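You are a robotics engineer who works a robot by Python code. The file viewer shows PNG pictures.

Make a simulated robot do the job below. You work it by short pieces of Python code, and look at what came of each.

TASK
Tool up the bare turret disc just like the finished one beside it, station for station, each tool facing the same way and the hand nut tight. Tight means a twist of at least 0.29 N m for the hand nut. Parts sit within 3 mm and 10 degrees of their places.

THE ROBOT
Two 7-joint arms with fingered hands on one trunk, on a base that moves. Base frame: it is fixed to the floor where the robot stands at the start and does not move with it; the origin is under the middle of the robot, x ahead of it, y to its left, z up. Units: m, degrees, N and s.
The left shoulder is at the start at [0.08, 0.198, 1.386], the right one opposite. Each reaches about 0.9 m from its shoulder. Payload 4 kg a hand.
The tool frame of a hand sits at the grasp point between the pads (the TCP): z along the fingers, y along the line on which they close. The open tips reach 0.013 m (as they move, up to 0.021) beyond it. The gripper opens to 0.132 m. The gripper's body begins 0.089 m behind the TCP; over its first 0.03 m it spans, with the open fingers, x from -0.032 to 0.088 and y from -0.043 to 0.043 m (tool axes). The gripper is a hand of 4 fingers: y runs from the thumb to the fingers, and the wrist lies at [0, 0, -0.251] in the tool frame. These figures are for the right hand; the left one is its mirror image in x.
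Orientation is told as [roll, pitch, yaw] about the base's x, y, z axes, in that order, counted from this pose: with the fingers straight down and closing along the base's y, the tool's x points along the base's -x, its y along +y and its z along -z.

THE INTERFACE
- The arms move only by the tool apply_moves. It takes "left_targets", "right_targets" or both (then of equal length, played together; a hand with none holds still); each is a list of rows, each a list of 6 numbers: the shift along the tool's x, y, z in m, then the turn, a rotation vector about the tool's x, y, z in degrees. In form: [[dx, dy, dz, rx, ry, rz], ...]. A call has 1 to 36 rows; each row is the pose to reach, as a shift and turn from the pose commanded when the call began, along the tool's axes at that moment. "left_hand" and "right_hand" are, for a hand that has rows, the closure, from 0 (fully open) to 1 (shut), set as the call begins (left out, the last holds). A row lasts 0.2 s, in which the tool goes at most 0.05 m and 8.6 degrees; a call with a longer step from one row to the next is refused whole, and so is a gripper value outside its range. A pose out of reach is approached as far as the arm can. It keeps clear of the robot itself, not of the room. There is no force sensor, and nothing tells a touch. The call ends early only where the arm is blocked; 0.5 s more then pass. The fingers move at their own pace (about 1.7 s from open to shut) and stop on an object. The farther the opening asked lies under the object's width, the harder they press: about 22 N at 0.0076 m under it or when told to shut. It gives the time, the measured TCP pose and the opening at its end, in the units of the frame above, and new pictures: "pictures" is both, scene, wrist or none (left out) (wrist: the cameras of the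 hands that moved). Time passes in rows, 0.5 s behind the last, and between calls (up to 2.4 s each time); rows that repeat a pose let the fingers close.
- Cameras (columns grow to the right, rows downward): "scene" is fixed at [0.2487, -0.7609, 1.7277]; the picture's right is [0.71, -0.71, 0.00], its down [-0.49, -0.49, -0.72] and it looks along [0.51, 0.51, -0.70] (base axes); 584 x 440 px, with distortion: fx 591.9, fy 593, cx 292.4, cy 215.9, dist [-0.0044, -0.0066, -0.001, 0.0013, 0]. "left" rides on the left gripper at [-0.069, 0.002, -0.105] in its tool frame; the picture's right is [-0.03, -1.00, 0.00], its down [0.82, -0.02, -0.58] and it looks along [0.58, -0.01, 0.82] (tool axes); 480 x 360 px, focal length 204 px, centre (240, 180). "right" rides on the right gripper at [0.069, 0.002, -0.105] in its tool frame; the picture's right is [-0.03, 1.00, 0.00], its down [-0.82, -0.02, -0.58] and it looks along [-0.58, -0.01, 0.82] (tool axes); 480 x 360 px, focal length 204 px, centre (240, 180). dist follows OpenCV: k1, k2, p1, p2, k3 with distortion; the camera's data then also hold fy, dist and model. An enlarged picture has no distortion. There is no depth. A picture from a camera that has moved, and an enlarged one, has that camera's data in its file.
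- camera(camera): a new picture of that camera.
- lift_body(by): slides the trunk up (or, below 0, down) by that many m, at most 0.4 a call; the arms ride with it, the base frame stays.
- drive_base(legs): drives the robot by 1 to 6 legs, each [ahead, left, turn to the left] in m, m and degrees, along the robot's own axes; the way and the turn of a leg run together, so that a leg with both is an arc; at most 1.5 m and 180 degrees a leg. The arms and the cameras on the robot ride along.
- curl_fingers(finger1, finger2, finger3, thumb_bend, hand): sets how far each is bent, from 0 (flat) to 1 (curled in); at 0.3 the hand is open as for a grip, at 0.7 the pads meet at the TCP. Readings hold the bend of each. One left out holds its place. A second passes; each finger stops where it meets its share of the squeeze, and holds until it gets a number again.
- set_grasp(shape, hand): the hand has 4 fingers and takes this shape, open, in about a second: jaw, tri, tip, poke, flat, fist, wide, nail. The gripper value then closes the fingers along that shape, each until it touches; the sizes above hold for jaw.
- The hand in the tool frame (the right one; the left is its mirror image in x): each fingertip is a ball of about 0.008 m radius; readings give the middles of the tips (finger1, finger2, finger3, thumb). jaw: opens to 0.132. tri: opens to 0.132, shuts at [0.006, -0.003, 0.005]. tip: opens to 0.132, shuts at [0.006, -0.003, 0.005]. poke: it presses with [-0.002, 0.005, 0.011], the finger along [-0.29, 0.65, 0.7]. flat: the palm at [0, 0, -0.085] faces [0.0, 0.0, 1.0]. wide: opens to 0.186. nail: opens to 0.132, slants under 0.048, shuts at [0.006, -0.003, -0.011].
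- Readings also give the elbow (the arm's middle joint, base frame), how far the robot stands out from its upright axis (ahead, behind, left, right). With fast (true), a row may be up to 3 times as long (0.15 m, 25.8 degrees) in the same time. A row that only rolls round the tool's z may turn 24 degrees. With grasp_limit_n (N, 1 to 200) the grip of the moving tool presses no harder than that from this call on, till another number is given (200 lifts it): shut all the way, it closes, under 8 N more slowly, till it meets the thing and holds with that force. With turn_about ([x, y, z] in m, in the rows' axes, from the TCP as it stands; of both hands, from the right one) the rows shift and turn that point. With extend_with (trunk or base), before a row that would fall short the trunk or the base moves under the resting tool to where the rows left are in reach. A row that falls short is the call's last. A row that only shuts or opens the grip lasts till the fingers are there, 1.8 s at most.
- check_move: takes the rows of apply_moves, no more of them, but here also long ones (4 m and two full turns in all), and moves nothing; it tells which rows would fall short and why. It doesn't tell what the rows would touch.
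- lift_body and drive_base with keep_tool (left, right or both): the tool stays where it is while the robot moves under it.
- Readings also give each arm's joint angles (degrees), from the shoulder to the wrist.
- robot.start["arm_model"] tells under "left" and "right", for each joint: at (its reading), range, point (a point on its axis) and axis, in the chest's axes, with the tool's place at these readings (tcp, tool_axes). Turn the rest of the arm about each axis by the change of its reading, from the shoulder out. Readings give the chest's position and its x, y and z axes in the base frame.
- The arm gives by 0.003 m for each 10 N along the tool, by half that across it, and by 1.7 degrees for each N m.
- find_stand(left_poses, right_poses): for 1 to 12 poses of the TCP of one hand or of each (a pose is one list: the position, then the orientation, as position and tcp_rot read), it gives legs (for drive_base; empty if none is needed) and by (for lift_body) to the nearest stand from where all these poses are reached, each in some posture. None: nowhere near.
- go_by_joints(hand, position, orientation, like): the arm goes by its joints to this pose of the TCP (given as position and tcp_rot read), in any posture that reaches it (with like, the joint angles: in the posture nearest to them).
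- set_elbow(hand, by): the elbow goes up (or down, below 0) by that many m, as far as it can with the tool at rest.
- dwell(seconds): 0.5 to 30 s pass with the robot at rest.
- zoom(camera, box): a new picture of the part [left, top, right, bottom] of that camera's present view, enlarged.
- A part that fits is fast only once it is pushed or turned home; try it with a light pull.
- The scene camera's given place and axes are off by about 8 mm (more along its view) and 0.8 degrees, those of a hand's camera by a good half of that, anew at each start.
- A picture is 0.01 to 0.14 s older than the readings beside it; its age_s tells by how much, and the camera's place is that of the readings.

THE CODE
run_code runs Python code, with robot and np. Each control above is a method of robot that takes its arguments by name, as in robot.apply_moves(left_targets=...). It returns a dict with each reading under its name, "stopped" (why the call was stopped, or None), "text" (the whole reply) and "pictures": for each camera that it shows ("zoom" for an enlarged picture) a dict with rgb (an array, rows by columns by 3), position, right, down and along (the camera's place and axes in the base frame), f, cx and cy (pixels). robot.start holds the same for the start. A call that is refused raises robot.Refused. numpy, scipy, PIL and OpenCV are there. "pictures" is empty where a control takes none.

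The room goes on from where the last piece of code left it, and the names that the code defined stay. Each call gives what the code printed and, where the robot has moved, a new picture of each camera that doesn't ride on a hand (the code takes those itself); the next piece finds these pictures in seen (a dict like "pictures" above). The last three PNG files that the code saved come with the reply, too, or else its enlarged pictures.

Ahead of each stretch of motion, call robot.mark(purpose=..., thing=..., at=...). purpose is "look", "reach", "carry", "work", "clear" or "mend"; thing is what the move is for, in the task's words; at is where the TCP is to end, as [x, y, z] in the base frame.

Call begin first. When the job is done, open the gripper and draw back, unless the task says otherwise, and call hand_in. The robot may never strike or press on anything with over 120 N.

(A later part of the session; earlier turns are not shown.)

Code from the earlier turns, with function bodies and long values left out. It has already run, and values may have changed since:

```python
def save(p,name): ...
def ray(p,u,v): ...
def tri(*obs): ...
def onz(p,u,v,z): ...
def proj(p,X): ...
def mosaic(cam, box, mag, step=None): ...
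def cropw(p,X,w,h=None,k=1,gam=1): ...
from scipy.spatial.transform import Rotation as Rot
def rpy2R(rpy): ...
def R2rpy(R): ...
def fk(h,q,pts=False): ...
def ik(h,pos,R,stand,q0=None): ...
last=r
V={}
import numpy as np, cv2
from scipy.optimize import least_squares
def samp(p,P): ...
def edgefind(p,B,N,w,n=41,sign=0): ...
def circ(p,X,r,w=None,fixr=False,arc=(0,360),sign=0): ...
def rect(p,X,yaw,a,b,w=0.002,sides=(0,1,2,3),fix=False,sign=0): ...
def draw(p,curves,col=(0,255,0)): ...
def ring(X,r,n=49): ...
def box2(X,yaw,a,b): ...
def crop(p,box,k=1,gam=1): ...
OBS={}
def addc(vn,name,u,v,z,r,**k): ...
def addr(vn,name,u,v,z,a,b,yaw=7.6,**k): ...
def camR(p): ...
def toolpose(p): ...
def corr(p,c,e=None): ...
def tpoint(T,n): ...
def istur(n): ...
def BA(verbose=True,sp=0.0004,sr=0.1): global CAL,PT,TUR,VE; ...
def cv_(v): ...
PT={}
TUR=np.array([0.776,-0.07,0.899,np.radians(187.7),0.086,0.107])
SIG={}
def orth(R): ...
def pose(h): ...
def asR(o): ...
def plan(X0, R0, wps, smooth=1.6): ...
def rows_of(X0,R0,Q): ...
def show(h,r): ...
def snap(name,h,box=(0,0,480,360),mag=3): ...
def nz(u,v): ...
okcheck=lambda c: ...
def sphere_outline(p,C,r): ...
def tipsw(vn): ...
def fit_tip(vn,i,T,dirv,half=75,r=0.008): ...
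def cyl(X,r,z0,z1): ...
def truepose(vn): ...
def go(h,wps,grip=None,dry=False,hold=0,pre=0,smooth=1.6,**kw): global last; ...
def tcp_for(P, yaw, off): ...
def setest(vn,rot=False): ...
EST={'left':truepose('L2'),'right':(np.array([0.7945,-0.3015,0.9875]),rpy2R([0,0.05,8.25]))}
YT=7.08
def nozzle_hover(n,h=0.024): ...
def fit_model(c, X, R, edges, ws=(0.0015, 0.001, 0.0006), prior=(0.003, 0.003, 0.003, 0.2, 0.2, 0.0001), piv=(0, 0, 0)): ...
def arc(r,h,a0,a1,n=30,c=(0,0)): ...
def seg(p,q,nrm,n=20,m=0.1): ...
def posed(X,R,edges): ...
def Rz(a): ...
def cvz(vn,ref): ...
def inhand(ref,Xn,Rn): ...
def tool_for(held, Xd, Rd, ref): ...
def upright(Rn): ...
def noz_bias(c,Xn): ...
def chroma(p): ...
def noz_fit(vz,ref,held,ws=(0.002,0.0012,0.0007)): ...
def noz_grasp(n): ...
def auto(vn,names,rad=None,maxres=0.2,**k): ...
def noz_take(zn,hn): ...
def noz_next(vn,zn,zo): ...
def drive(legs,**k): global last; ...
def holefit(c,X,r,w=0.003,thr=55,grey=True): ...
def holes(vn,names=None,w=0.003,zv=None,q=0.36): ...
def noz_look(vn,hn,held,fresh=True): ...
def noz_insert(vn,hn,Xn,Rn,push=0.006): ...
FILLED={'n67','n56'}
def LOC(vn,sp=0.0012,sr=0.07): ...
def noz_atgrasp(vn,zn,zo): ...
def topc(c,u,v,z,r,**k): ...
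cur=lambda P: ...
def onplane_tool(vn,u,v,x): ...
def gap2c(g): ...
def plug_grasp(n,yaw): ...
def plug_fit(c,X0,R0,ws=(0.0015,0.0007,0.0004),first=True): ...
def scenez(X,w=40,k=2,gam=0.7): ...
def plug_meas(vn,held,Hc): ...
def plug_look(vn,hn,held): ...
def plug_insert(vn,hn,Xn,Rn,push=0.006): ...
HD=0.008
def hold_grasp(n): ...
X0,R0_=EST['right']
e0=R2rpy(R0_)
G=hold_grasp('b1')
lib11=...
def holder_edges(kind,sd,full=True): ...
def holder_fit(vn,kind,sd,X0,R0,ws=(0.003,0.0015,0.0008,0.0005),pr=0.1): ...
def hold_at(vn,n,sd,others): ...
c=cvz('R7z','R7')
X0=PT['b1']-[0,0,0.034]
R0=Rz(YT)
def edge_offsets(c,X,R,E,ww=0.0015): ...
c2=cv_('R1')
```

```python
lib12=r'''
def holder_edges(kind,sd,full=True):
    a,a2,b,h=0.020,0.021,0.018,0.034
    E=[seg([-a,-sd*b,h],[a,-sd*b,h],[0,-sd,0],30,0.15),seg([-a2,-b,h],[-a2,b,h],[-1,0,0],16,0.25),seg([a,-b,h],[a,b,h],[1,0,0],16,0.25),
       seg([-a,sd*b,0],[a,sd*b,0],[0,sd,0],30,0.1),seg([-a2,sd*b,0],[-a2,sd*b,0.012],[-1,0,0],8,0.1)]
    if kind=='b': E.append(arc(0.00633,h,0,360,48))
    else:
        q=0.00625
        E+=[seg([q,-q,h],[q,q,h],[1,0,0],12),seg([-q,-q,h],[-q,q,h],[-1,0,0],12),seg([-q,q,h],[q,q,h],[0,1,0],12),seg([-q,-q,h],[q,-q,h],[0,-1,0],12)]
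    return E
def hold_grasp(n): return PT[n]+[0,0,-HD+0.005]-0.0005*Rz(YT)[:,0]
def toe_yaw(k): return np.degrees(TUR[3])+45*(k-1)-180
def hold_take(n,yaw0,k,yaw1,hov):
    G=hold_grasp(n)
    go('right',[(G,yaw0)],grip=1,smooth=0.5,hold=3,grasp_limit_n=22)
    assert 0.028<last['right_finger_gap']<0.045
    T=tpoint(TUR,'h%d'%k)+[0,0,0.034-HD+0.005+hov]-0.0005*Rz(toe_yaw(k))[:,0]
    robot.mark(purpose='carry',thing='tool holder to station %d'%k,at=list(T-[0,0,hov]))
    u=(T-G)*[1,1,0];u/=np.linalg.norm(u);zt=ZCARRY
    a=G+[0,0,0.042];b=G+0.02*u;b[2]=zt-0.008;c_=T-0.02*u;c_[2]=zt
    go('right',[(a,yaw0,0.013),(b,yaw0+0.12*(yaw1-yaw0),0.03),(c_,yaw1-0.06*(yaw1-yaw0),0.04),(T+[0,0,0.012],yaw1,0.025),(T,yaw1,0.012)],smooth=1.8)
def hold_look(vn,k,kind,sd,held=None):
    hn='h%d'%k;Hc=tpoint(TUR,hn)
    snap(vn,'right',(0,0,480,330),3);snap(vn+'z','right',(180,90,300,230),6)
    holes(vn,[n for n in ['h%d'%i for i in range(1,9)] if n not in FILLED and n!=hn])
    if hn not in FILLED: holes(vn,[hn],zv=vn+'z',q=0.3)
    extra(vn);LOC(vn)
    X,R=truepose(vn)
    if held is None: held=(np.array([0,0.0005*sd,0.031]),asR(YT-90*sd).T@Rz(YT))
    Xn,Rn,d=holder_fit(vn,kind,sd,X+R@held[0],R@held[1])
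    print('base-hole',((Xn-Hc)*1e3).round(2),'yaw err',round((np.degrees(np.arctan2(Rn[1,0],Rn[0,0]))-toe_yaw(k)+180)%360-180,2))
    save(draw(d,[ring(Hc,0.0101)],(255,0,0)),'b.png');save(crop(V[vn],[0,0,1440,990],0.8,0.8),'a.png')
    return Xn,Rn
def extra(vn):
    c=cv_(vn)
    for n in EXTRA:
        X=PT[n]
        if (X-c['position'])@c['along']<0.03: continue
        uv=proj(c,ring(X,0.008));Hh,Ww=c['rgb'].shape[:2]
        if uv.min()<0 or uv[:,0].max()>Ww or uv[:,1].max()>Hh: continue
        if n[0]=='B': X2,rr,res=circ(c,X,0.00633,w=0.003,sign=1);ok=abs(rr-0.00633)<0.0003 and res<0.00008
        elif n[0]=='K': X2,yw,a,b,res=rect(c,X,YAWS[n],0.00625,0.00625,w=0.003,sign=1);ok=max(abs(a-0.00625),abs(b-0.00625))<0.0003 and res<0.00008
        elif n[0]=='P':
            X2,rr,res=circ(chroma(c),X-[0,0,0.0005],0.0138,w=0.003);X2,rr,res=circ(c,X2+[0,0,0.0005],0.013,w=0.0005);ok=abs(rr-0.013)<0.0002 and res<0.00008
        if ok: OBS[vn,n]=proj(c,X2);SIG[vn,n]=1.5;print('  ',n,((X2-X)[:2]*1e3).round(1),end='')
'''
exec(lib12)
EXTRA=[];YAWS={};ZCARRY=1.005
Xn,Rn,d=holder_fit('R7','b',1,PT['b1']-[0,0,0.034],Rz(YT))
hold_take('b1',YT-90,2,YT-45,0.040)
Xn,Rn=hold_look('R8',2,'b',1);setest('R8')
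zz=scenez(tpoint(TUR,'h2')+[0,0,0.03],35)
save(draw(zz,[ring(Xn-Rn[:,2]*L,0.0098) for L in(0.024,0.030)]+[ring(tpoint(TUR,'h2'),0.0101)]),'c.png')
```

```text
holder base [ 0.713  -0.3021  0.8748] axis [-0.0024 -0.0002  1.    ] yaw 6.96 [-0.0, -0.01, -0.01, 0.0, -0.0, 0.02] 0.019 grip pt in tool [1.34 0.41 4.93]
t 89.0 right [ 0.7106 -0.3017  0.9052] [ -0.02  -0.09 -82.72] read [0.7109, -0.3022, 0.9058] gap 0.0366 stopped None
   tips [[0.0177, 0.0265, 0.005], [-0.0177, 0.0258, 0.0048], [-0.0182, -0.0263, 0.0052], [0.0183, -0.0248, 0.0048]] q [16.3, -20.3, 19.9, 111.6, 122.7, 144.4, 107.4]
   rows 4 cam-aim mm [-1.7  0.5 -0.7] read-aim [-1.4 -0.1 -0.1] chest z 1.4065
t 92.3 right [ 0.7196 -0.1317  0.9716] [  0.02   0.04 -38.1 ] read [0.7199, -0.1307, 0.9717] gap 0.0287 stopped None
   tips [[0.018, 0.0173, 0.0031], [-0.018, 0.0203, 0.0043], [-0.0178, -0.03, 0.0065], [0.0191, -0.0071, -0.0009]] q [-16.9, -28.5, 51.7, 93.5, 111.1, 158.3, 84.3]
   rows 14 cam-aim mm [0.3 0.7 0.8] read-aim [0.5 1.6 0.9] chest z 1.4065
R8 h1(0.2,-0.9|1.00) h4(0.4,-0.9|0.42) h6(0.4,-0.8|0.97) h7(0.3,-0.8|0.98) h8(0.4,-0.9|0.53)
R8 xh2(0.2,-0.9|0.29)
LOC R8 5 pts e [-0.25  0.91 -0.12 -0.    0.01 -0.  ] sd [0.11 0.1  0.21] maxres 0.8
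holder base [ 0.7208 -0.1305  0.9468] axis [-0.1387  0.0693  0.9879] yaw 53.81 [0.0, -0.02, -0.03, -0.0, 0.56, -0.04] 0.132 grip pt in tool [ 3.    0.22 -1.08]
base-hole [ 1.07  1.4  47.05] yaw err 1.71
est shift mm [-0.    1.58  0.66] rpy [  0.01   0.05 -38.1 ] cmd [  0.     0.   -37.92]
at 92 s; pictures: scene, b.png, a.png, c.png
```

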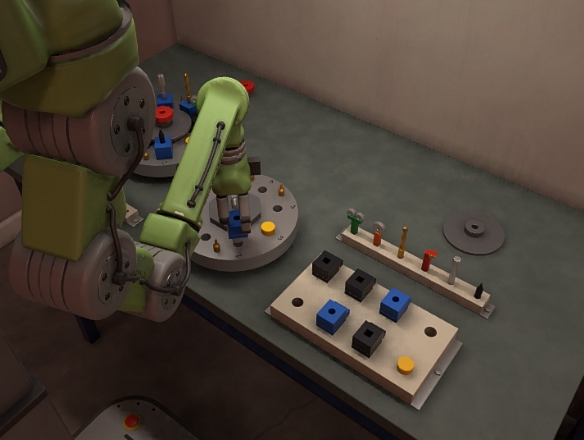

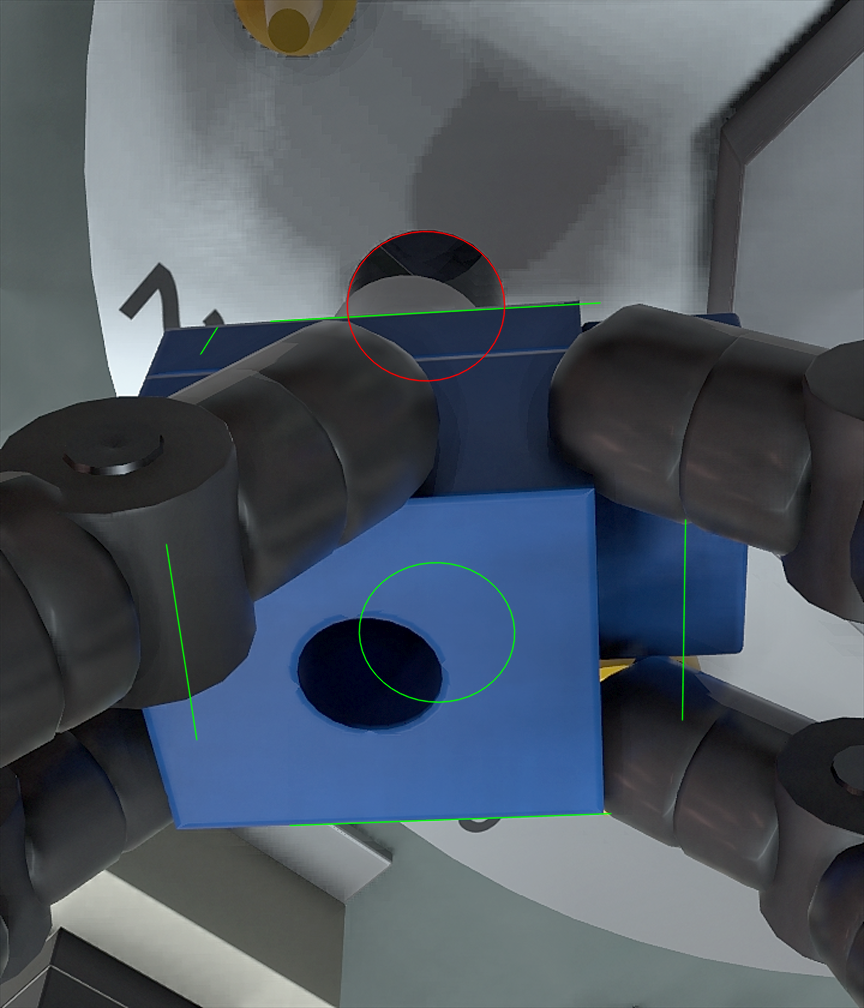

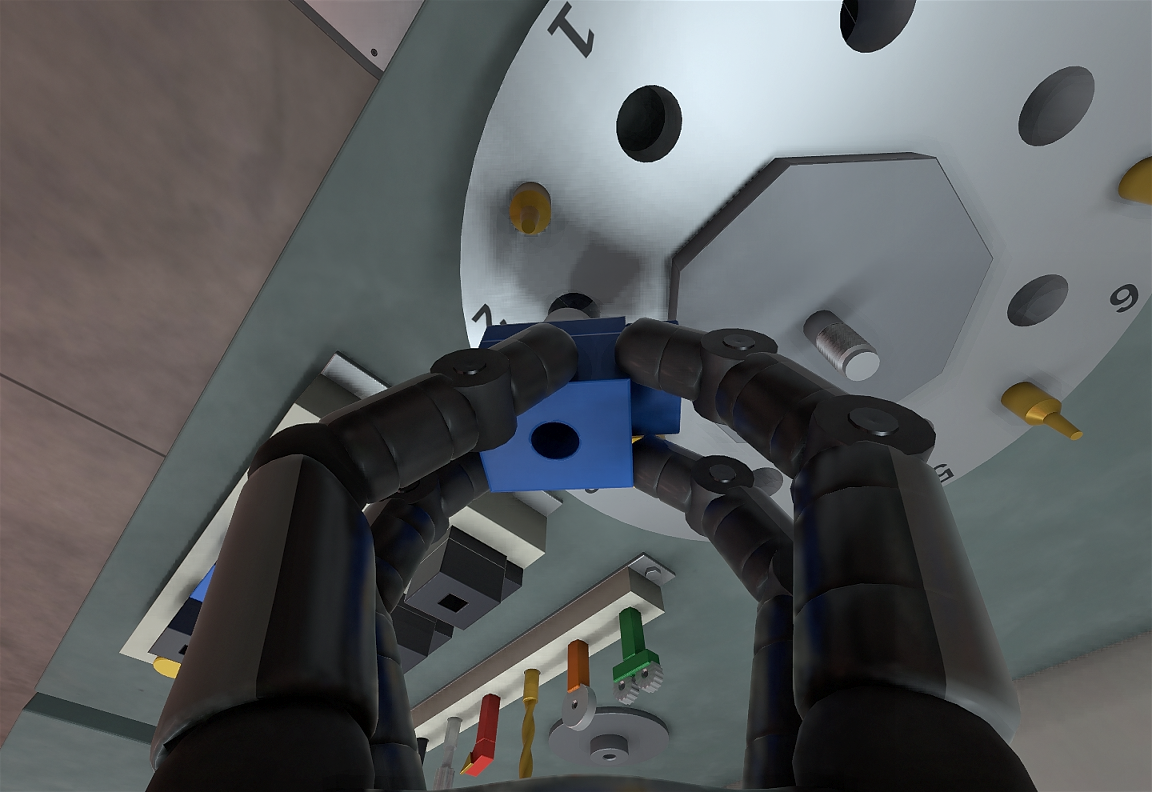

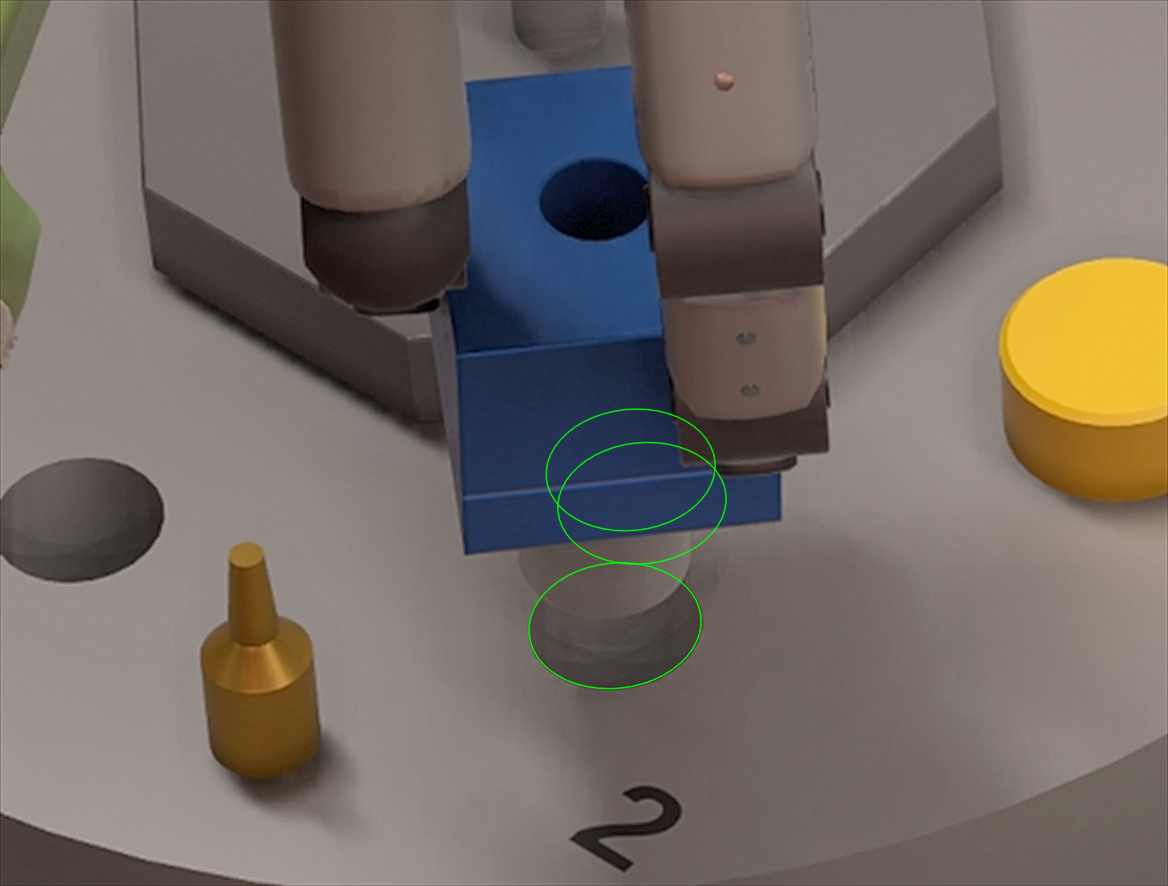

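```python
def pnp(c,pts,X0,R0):
    P=np.array([p[0] for p in pts])*1e-3;U=np.array([p[1] for p in pts],float)
    f=lambda x:(proj(c,X0+x[:3]+P@(Rot.from_rotvec(x[3:]).as_matrix()@R0).T)-U).ravel()
    o=least_squares(f,np.zeros(6),x_scale=[1e-3]*3+[0.03]*3);print('pnp res',o.fun.round(1))
    return X0+o.x[:3],Rot.from_rotvec(o.x[3:]).as_matrix()@R0
c=crop(cvz('R8z','R8'),[0,0,720,840],1.2,0.7)
X1,R1_=pnp(c,[((20,18,34),(595,488)),((20,-18,34),(603,811)),((-21,-18,34),(178,828)),((-21,18,0),(165,328)),((20,18,0),(580,302)),((0,0,34),(370,673)),((35,-15.7,14),(743,652))],Xn,Rn)
Xn,Rn,d=holder_fit('R8','b',1,X1,R1_,ws=(0.0008,0.0005));Hc=tpoint(TUR,'h2');print((Xn-Hc)*1e3)
sh=[ring(Xn-Rn[:,2]*L,0.0098) for L in(0.028,)]
save(draw(d,sh),'b.png')
save(draw(zz,sh+[Xn+box2([-0.0005,0,z],0,0.0205,0.018)@Rn.T for z in(0,0.034)]),'c.png')
X,R=truepose('R8')
print('tips in holder frame',[(Rn.T@(X+R@np.array(t)-Xn)*1e3).round(1) for t in last['right_fingertips']],last['right_bend'])
```

```text
pnp res [-0.7 -0.7  1.2  1.1  0.  -0.4  1.5 -0.  -0.8 -2.3  0.8  1.4 -2.1  1. ]
holder base [ 0.7184 -0.1356  0.9411] axis [ 0.0067 -0.0678  0.9977] yaw 54.69 [-0.01, -0.02, 0.03, -0.04, 0.0, 0.01] 0.036 grip pt in tool [-3.41 -5.69  4.41]
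[-1.3183 -3.6385 41.3009]
tips in holder frame [array([24. , 20.2, 25.2]), array([ 25.2, -15.9,  25.5]), array([-25.1, -13.2,  25.8]), array([-0. , 22.8, 30.3])] [0.65, 0.63, 0.56, 0.65]
at 92 s; pictures: b.png, c.png
```

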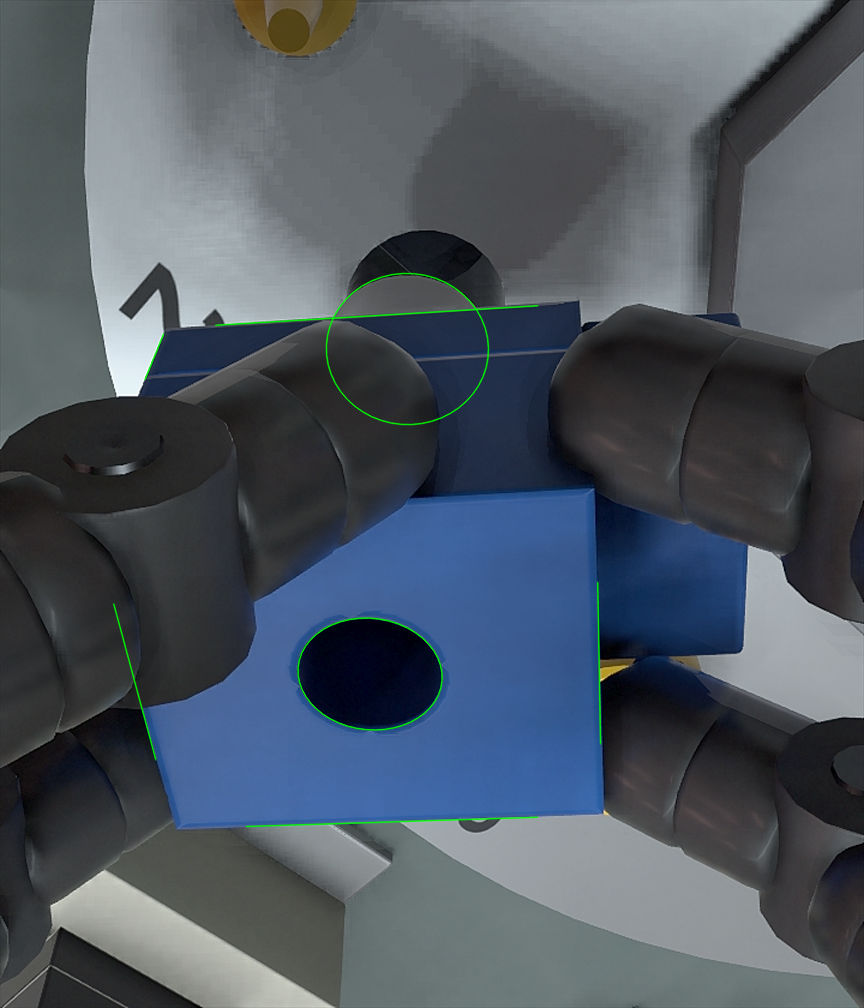

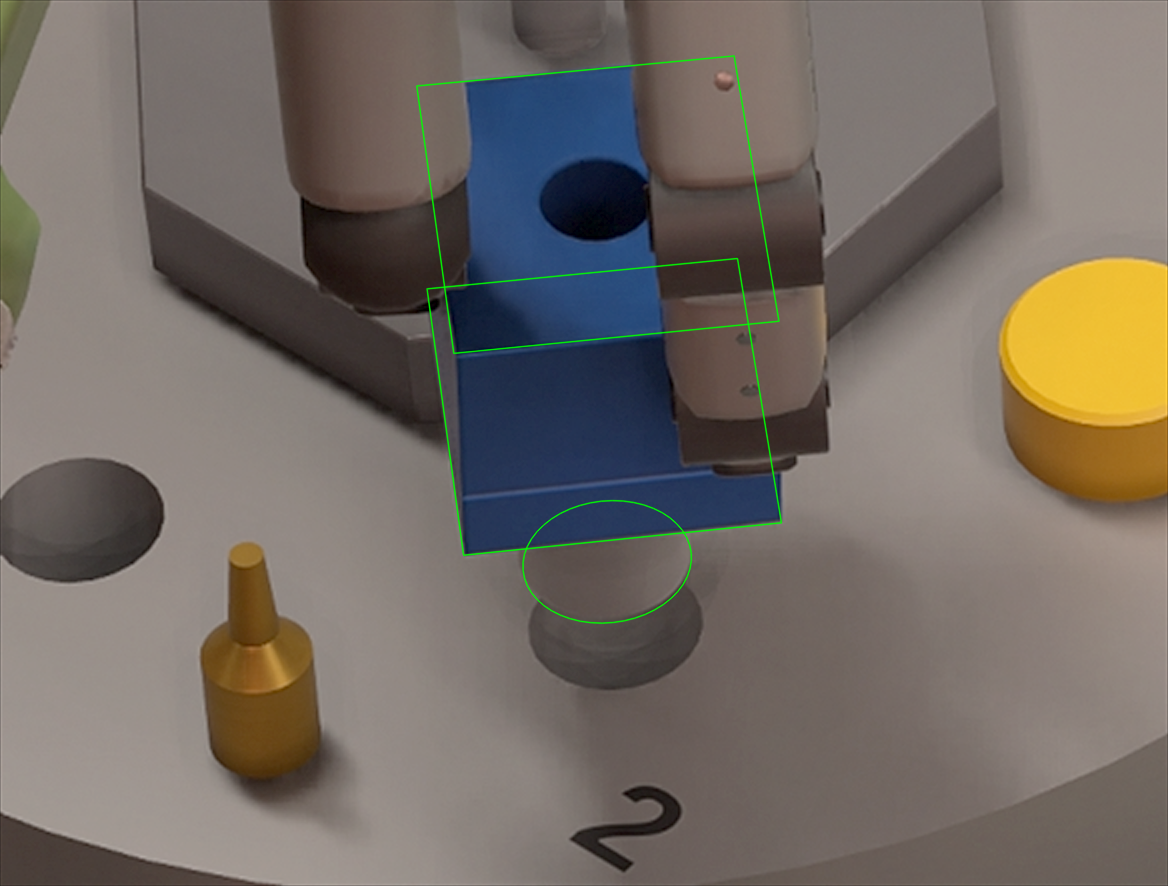

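```python
c5=cv_('R5');a3=np.radians(toe_yaw(3)+180)
print('hub apothem off 0.052:',edge_offsets(c5,TUR[:3],Rz(toe_yaw(3)+180),[seg([0.052,-0.018,0.015],[0.052,0.018,0.015],[1,0,0])],0.003), edge_offsets(c5,TUR[:3],Rz(toe_yaw(2)+180),[seg([0.052,-0.018,0.015],[0.052,0.018,0.015],[1,0,0])],0.003))
hl=inhand('R8',Xn,Rn)
W=[(*tool_for(hl,Hc+[0,0,0.0325],Rz(toe_yaw(2)),'R8'),0.004,2.5)];print(W)
go('right',W,smooth=1)
Xn,Rn=hold_look('R9',2,'b',1,hl);setest('R9')
print('shank end-hole',(Xn-Rn[:,2]*0.028-Hc)*1e3)
```

```text
hub apothem off 0.052: [-0.08] [-0.16]
[(array([ 0.7208, -0.1251,  0.9622]), array([ -2.8318,  -2.6925, -40.5112]), 0.004, 2.5)]
t 93.5 right [ 0.721  -0.126   0.9621] [ -2.97  -2.86 -40.34] read [0.721, -0.1269, 0.9618] gap 0.0284 stopped None
   tips [[0.018, 0.0173, 0.0031], [-0.018, 0.0203, 0.0043], [-0.0178, -0.03, 0.0065], [0.0191, -0.0071, -0.0009]] q [-20.7, -26.5, 50.4, 90.9, 107.0, 158.3, 88.6]
   rows 4 cam-aim mm [ 0.2 -0.8 -0.1] read-aim [ 0.2 -1.8 -0.4] chest z 1.4064
R9 h1(0.4,-0.3|0.98) xh4(1.2,-0.6|0.30) h5(1.4,-0.2|0.56) h6(1.1,-0.1|0.84) h7(0.8,-0.1|0.63) xh8(0.6,-0.2|0.36)
R9 h2(0.3,-0.5|0.42)
LOC R9 5 pts e [-0.23  0.33 -0.48  0.    0.1   0.04] sd [0.11 0.1  0.21] maxres 1.2
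holder base [ 0.7197 -0.1326  0.9317] axis [-0.0004  0.0037  1.    ] yaw 52.49 [-0.02, -0.01, 0.04, -0.02, 0.0, 0.0] 0.039 grip pt in tool [-3.43 -5.69  4.45]
base-hole [ 0.03 -0.64 31.9 ] yaw err 0.39
est shift mm [-0.04 -0.51 -0.6 ] rpy [ -3.03  -2.78 -40.3 ] cmd [ -2.83  -2.69 -40.51]
shank end-hole [ 0.0393 -0.7412  3.8968]
at 94 s; pictures: scene, b.png, a.png
```

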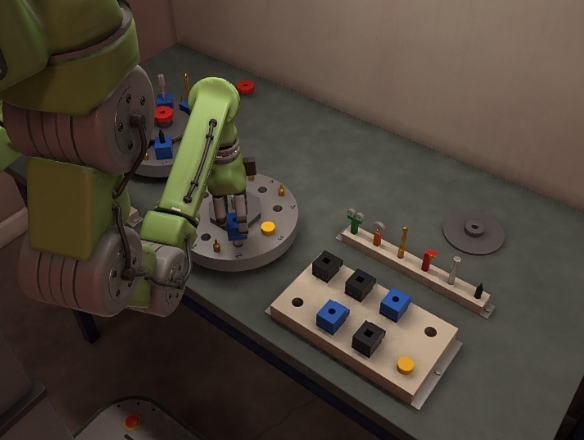

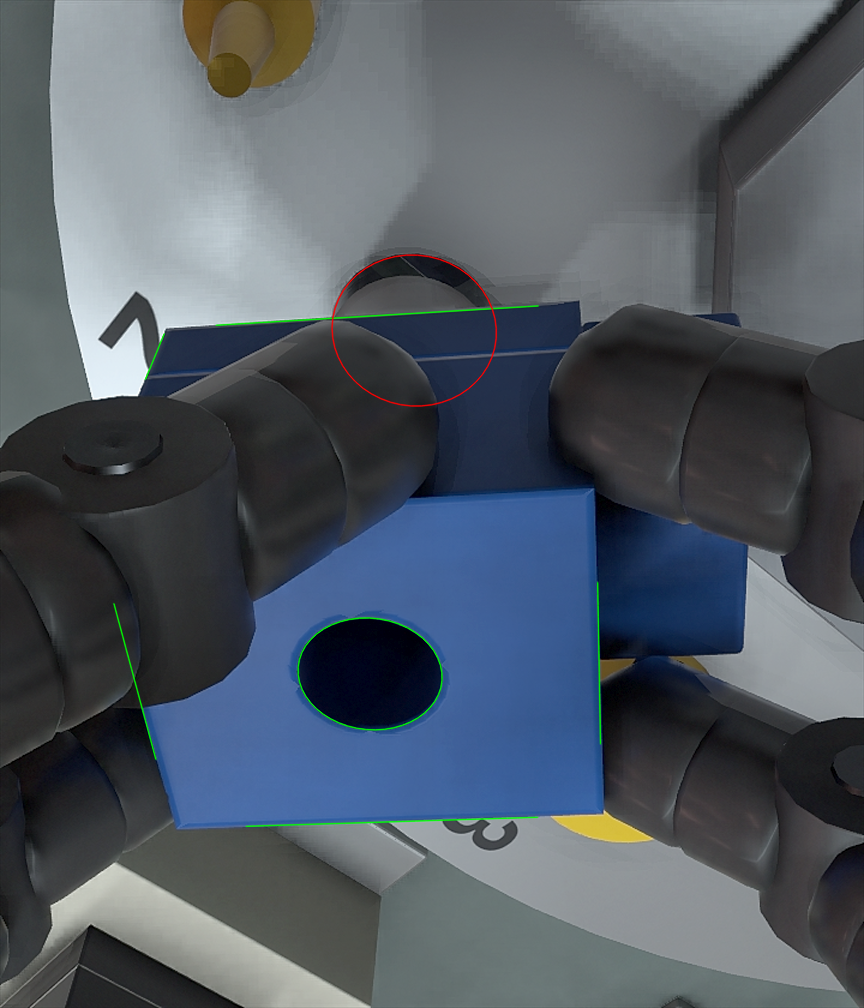

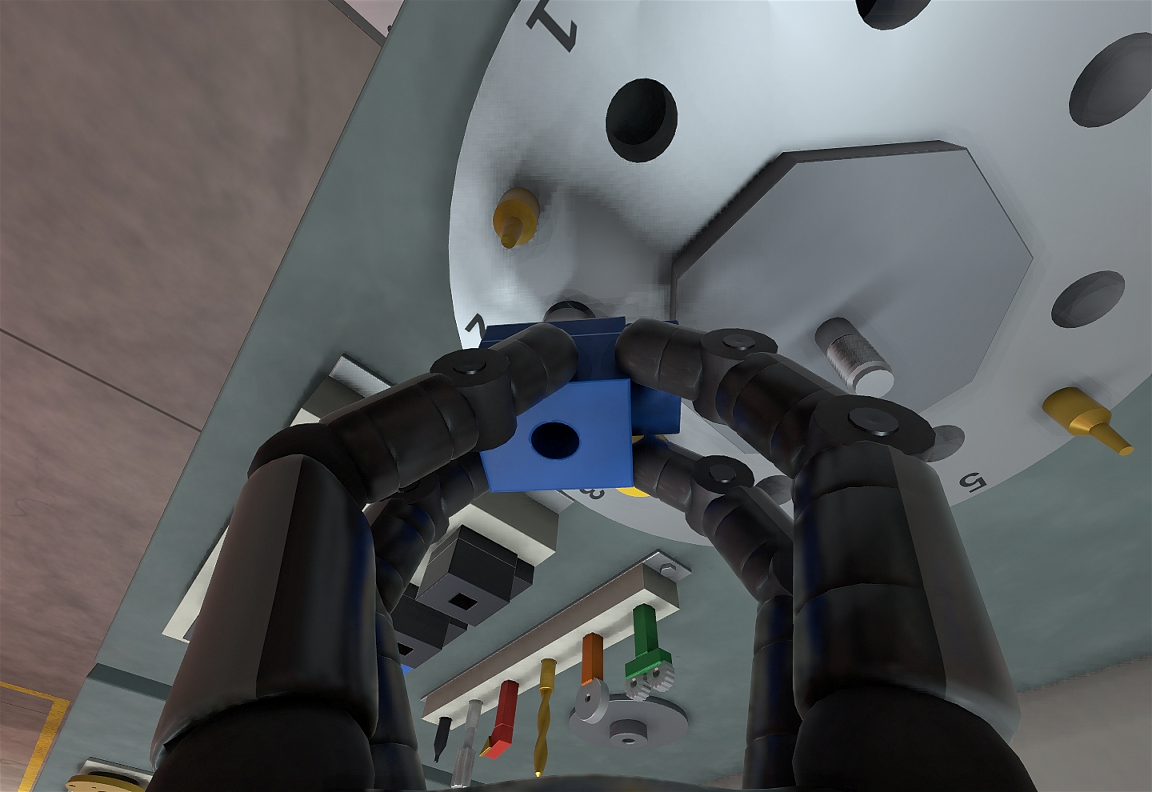

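```python
def hold_insert(vn,k,kind,sd,Xn,Rn,push=0.003):
    hn='h%d'%k;hl=inhand(vn,Xn,Rn);Hc=tpoint(TUR,hn);Ru=Rz(toe_yaw(k))
    W=[(*tool_for(hl,Hc+[0,0,z],Ru,vn),v,2) for z,v in[(0.0305,0.003),(0.022,0.004),(-push,0.007)]]
    go('right',W,smooth=0.6);FILLED.add(hn)
    r=hold_look(vn+'s',k,kind,sd,hl);print('lag',(truepose(vn+'s')[0]-EST['right'][0])*1e3);return r
Xn,Rn=hold_insert('R9',2,'b',1,Xn,Rn)
```

```text
t 95.4 right [ 0.7207 -0.1257  0.9299] [ -2.65  -2.8  -40.8 ] read [0.7215, -0.1257, 0.9296] gap 0.0283 stopped None
   tips [[0.0186, 0.017, 0.0019], [-0.018, 0.0203, 0.0043], [-0.0173, -0.0312, 0.0062], [0.0191, -0.0071, -0.0009]] q [-20.6, -21.3, 38.1, 95.1, 114.7, 149.6, 96.8]
   rows 7 cam-aim mm [-0.1 -0.6  3.1] read-aim [ 0.7 -0.6  2.8] chest z 1.4071
R9s h1(-0.4,-0.7|0.87) h5(0.7,-0.5|0.87) xh6(0.5,-0.3|0.35) xh8(-0.1,-0.3|0.28)
LOC R9s 2 pts e [ 0.46  0.61 -0.78 -0.    0.01 -0.01] sd [0.11 0.08 0.25] maxres 0.1
holder base [ 0.7198 -0.1323  0.8997] axis [0.0005 0.0015 1.    ] yaw 52.28 [-0.02, 0.01, 0.02, -0.13, -0.01, 0.02] 0.032 grip pt in tool [-3.55 -6.14  3.89]
base-hole [ 0.12 -0.36 -0.08] yaw err 0.18
lag [0.3381 0.0639 2.351 ]
at 95 s; pictures: scene, b.png, a.png
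```

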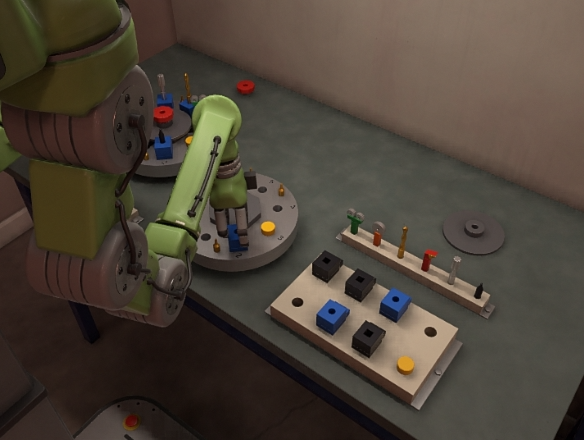

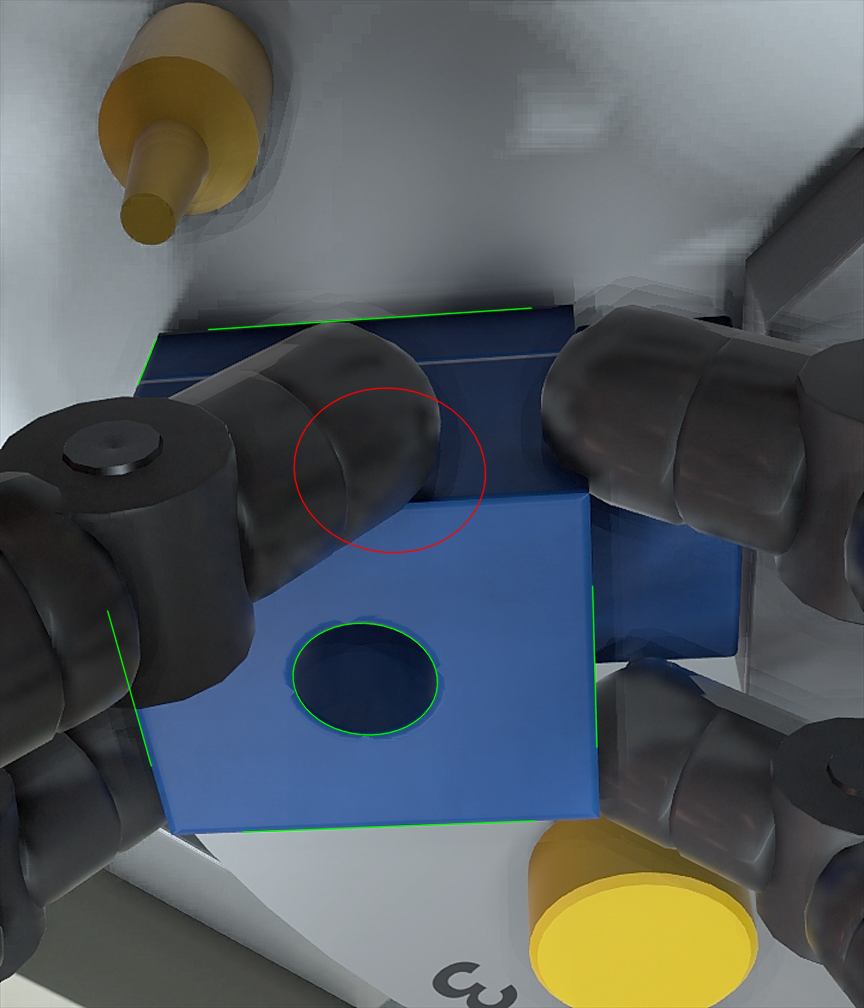

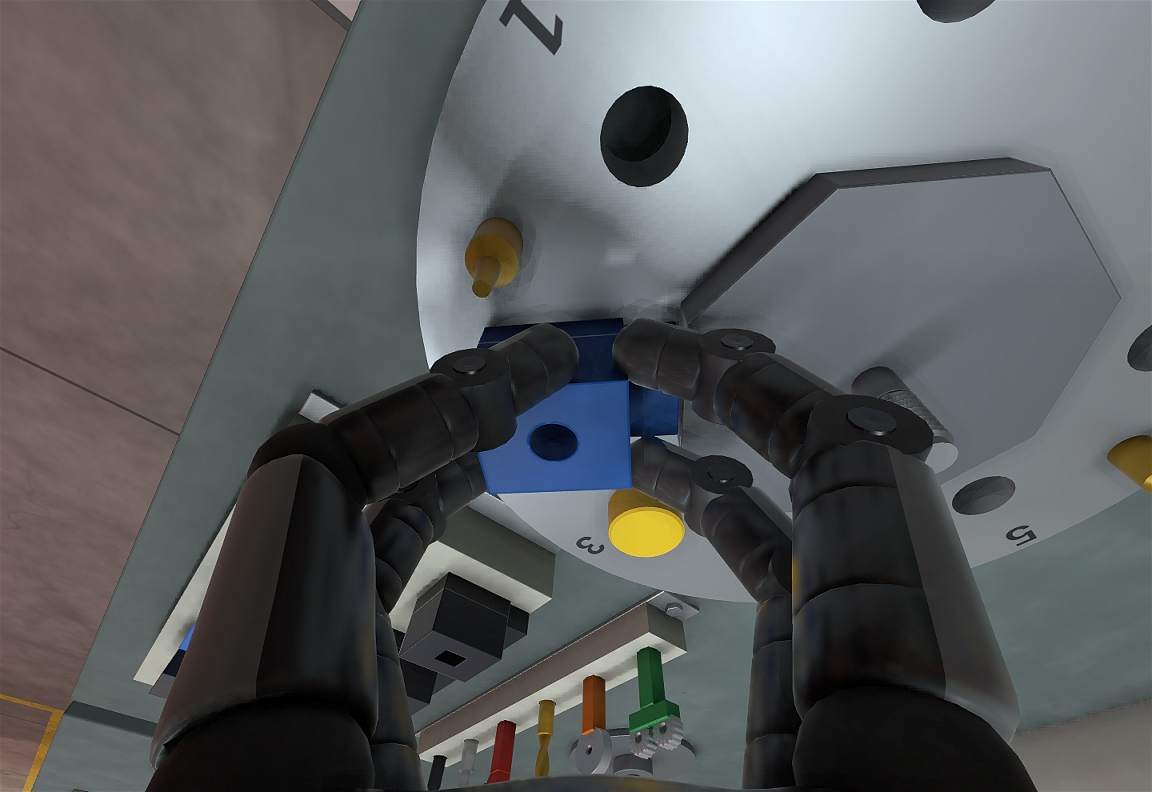

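```python
HD=0.0065
lib13=r'''
def holder_edges(kind,sd,full=True):
    # camera behind the holder (tangential grip)
    a,a2,b,h=0.020,0.021,0.018,0.034
    E=[seg([a,-b,h],[a,b,h],[1,0,0],30,0.2),seg([-a2,b,h],[a,b,h],[0,1,0],20,0.28),seg([-a2,-b,h],[a,-b,h],[0,-1,0],20,0.28),
       seg([-a2,-b,0],[-a2,b,0],[-1,0,0],30,0.2)]
    if kind=='b': E.append(arc(0.00633,h,0,360,48))
    else:
        q=0.00625
        E+=[seg([q,-q,h],[q,q,h],[1,0,0],12),seg([-q,-q,h],[-q,q,h],[-1,0,0],12),seg([-q,q,h],[q,q,h],[0,1,0],12),seg([-q,-q,h],[q,-q,h],[0,-1,0],12)]
    return E
def leave_to(G,yaw,grip,rise=0.03,z1=None,pre=0.004,v=0.04):
    X0,R0_=EST['right'];e0=R2rpy(R0_);y0=YAWNOW[0];e0[2]=y0+((e0[2]-y0+180)%360-180)
    u=(G-X0)*[1,1,0];u/=np.linalg.norm(u);z1=z1 or X0[2]+rise+0.018
    b=X0+0.03*u;b[2]=z1;c_=G-0.015*u;c_[2]=max(G[2]+0.042,z1-0.03)
    go('right',[(X0+[0,0,pre],e0,0.002),(X0+[0,0,rise],[e0[0]*0.5,e0[1]*0.5,e0[2]],0.018),(b,y0+0.12*(yaw-y0),0.035),(c_,yaw-0.04*(yaw-y0),v),(G+[0,0,0.022],yaw,0.025),(G,yaw,0.014)],grip=grip,smooth=1.7)
    YAWNOW[0]=yaw
def hold_at(vn,n,others):
    snap(vn,'right',(0,0,480,330),3);snap(vn+'z','right',(180,110,300,230),6)
    auto(vn,[n]+others,w=0.004,sign=1);holes(vn);LOC(vn);setest(vn)
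    Xn,Rn,d=holder_fit(vn,n[0],0,PT[n]-[0,0,0.034],Rz(YT),ws=(0.001,0.0006));print('vs map',(Xn-PT[n]+[0,0,0.034])*1e3);save(d,'b.png');return Xn,Rn
'''
exec(lib13)
YAWNOW=[-40.]
PT['B2']=tpoint(TUR,'h2')+[0,0,0.034];PT['P3']=tpoint(TUR,'h3')+[0,0,0.014];EXTRA=['B2','P3']
G=hold_grasp('k3')
robot.mark(purpose='reach',thing='black tool holder',at=list(G))
leave_to(G,YT,gap2c(0.060))
if not last['stopped']: Xn,Rn=hold_at('R10','k3',['b3'])
```

```text
t 99.6 right [ 0.7315 -0.4516  0.9075] [0.26 0.   6.97] read [0.7297, -0.452, 0.9066] gap 0.0606 stopped None
   tips [[0.0174, 0.0371, 0.0047], [-0.0174, 0.0374, 0.0043], [-0.0179, -0.0384, 0.0056], [0.0172, -0.0376, 0.0057]] q [41.4, -24.4, 52.6, 75.3, 132.9, 130.4, 2.6]
   rows 16 cam-aim mm [ 0.9 -0.5  0.1] read-aim [-0.9 -0.8 -0.8] chest z 1.4079
R10 k3 shift mm [1.24 0.42] r 6.33 res 0.039 
R10 b3 shift mm [1.83 0.45] r 6.27 res 0.051 
R10 
LOC R10 2 pts e [-0.76 -0.34 -0.68 -0.    0.    0.01] sd [0.28 0.09 0.3 ] maxres 0.1
est shift mm [ 0.13 -0.81 -0.55] rpy [0.26 0.01 6.98] cmd [0.   0.   7.08]
holder base [ 0.7316 -0.451   0.8746] axis [-0.0091 -0.003   1.    ] yaw 7.11 [-0.02, 0.02, 0.03, -0.02, 0.55, 0.0, 0.14, 0.16] 0.034 grip pt in tool [-0.73  0.81  6.2 ]
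vs map [ 0.4946  0.1296 -0.2415]
at 100 s; pictures: scene, b.png
```

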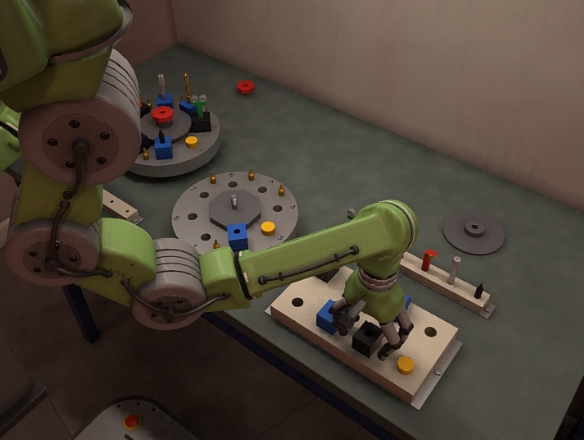

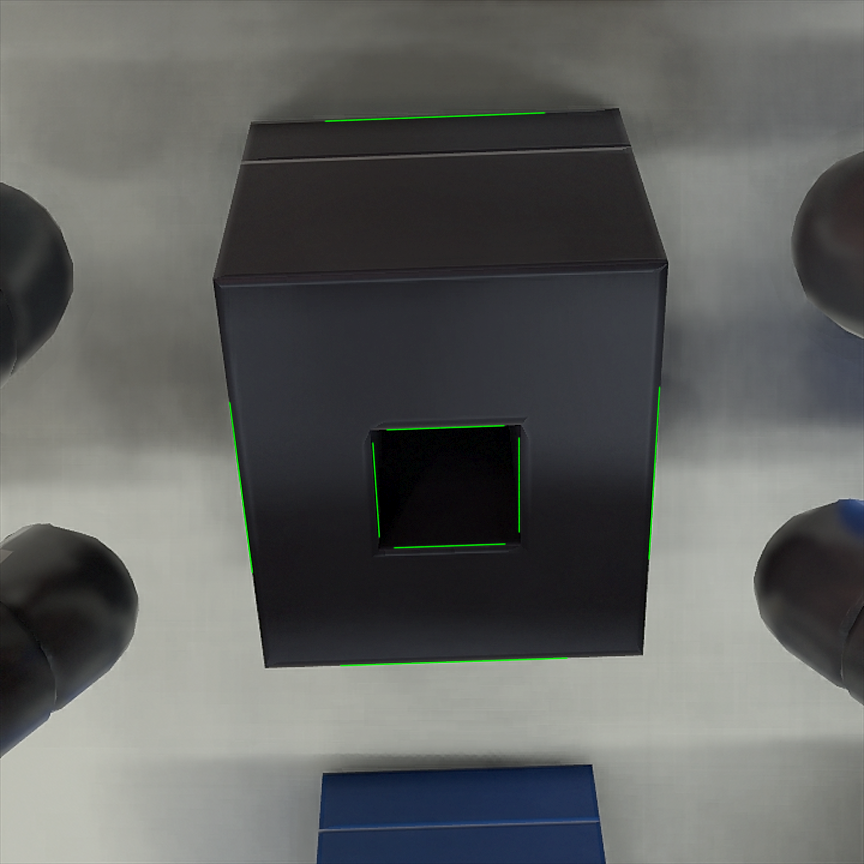

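```python
exec(lib13.split('def leave_to')[0].replace("seg([a,-b,h],[a,b,h],[1,0,0],30,0.2)","seg([0.01935,-b,h],[0.01935,b,h],[1,0,0],30,0.2)").replace("seg([-a2,b,h],[a,b,h]","seg([-a2,b,h-0.0006],[a,b,h-0.0006]").replace("seg([-a2,-b,h],[a,-b,h]","seg([-a2,-b,h-0.0006],[a,-b,h-0.0006]").replace('q=0.00625','q=0.00635'))
Xn,Rn,d=holder_fit('R10','k',0,PT['k3']-[0,0,0.034],Rz(YT),ws=(0.001,0.0006));print((Xn-PT['k3']+[0,0,0.034])*1e3)
lib14=r'''
def hold_take(n,k,yaw1,hov=0.034,force=16):
    G=hold_grasp(n);yaw0=YT
    go('right',[(G,yaw0)],grip=1,smooth=0.5,hold=3,grasp_limit_n=force)
    t=np.array(last['right_fingertips']);assert np.abs(t[:,1]).min()>0.019 and np.abs(t[:,1]).max()<0.03
    T=tpoint(TUR,'h%d'%k)+[0,0,0.034-HD+0.005+hov]-0.0005*Rz(toe_yaw(k))[:,0]
    robot.mark(purpose='carry',thing='tool holder to station %d'%k,at=list(T-[0,0,hov]))
    u=(T-G)*[1,1,0];u/=np.linalg.norm(u);zt=ZCARRY
    a=G+[0,0,0.040];b=G+0.02*u;b[2]=zt-0.012;c_=T-0.012*u;c_[2]=zt
    go('right',[(a,yaw0,0.013),(b,yaw0+0.1*(yaw1-yaw0),0.03),(c_,yaw1-0.06*(yaw1-yaw0),0.04),(T+[0,0,0.012],yaw1,0.025),(T,yaw1,0.012)],smooth=1.8)
    YAWNOW[0]=yaw1
hheld0=(np.array([-0.0005,0,0.034-HD+0.005]),asR(YT).T@Rz(YT))
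'''
exec(lib14)
ZCARRY=1.012
hold_take('k3',4,YT+135)
if not last['stopped']:
    Xn,Rn=hold_look('R11',4,'k',0,hheld0);setest('R11');print('shank end-hole',(Xn-Rn[:,2]*0.028-tpoint(TUR,'h4'))*1e3)
```

```text
holder base [ 0.7313 -0.4511  0.8758] axis [-0.0161 -0.0017  0.9999] yaw 7.02 [0.03, -0.07, -0.05, 0.04, 0.38, 0.05, -0.03, -0.02] 0.047 grip pt in tool [-0.23  0.81  5.05]
[0.1866 0.0238 0.9067]
t 102.3 right [ 0.73   -0.4495  0.9077] [0.16 0.06 7.05] read [0.7298, -0.4518, 0.9065] gap 0.0315 stopped None
   tips [[0.0177, 0.0223, 0.0051], [-0.0169, 0.0233, 0.0052], [-0.0189, -0.0229, 0.0044], [0.0178, -0.0237, 0.0047]] q [41.2, -24.9, 52.7, 75.7, 132.8, 130.4, 2.8]
   rows 4 cam-aim mm [-0.6  1.6  0.4] read-aim [-0.8 -0.6 -0.9] chest z 1.4079
t 108.1 right [ 0.8455 -0.1166  0.9672] [  0.06  -0.06 141.77] read [0.8443, -0.1167, 0.9675] gap 0.0315 stopped None
   tips [[0.0177, 0.0223, 0.0051], [-0.0169, 0.0233, 0.0052], [-0.0189, -0.0229, 0.0044], [0.0178, -0.0237, 0.0047]] q [-11.8, -13.3, 70.9, 45.9, 133.0, 129.9, -78.7]
   rows 24 cam-aim mm [1.8 0.2 0.9] read-aim [0.6 0.2 1.2] chest z 1.407
R11 h1(0.6,-0.4|0.89) xh6(1.2,-0.6|0.34) h7(1.0,-0.4|0.85) h8(0.7,-0.3|0.82)
R11 xh4(1.1,-0.9|0.26)
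LOC R11 3 pts e [-1.06  0.66 -0.31  0.02 -0.02  0.03] sd [0.3  0.27 0.31] maxres 0.6
holder base [ 0.8438 -0.1155  0.9356] axis [ 0.0098 -0.0103  0.9999] yaw 141.61 [0.03, -0.07, -0.09, 0.14, 0.37, 0.04, -0.01, -0.1] 0.052 grip pt in tool [-0.39  0.08  5.25]
base-hole [ 0.49  1.01 35.84] yaw err -0.48
est shift mm [0.72 0.87 0.59] rpy [  0.03  -0.06 141.79] cmd [  0.     0.   142.08]
shank end-hole [0.2162 1.2977 7.8412]
at 108 s; pictures: scene, b.png, a.png
```

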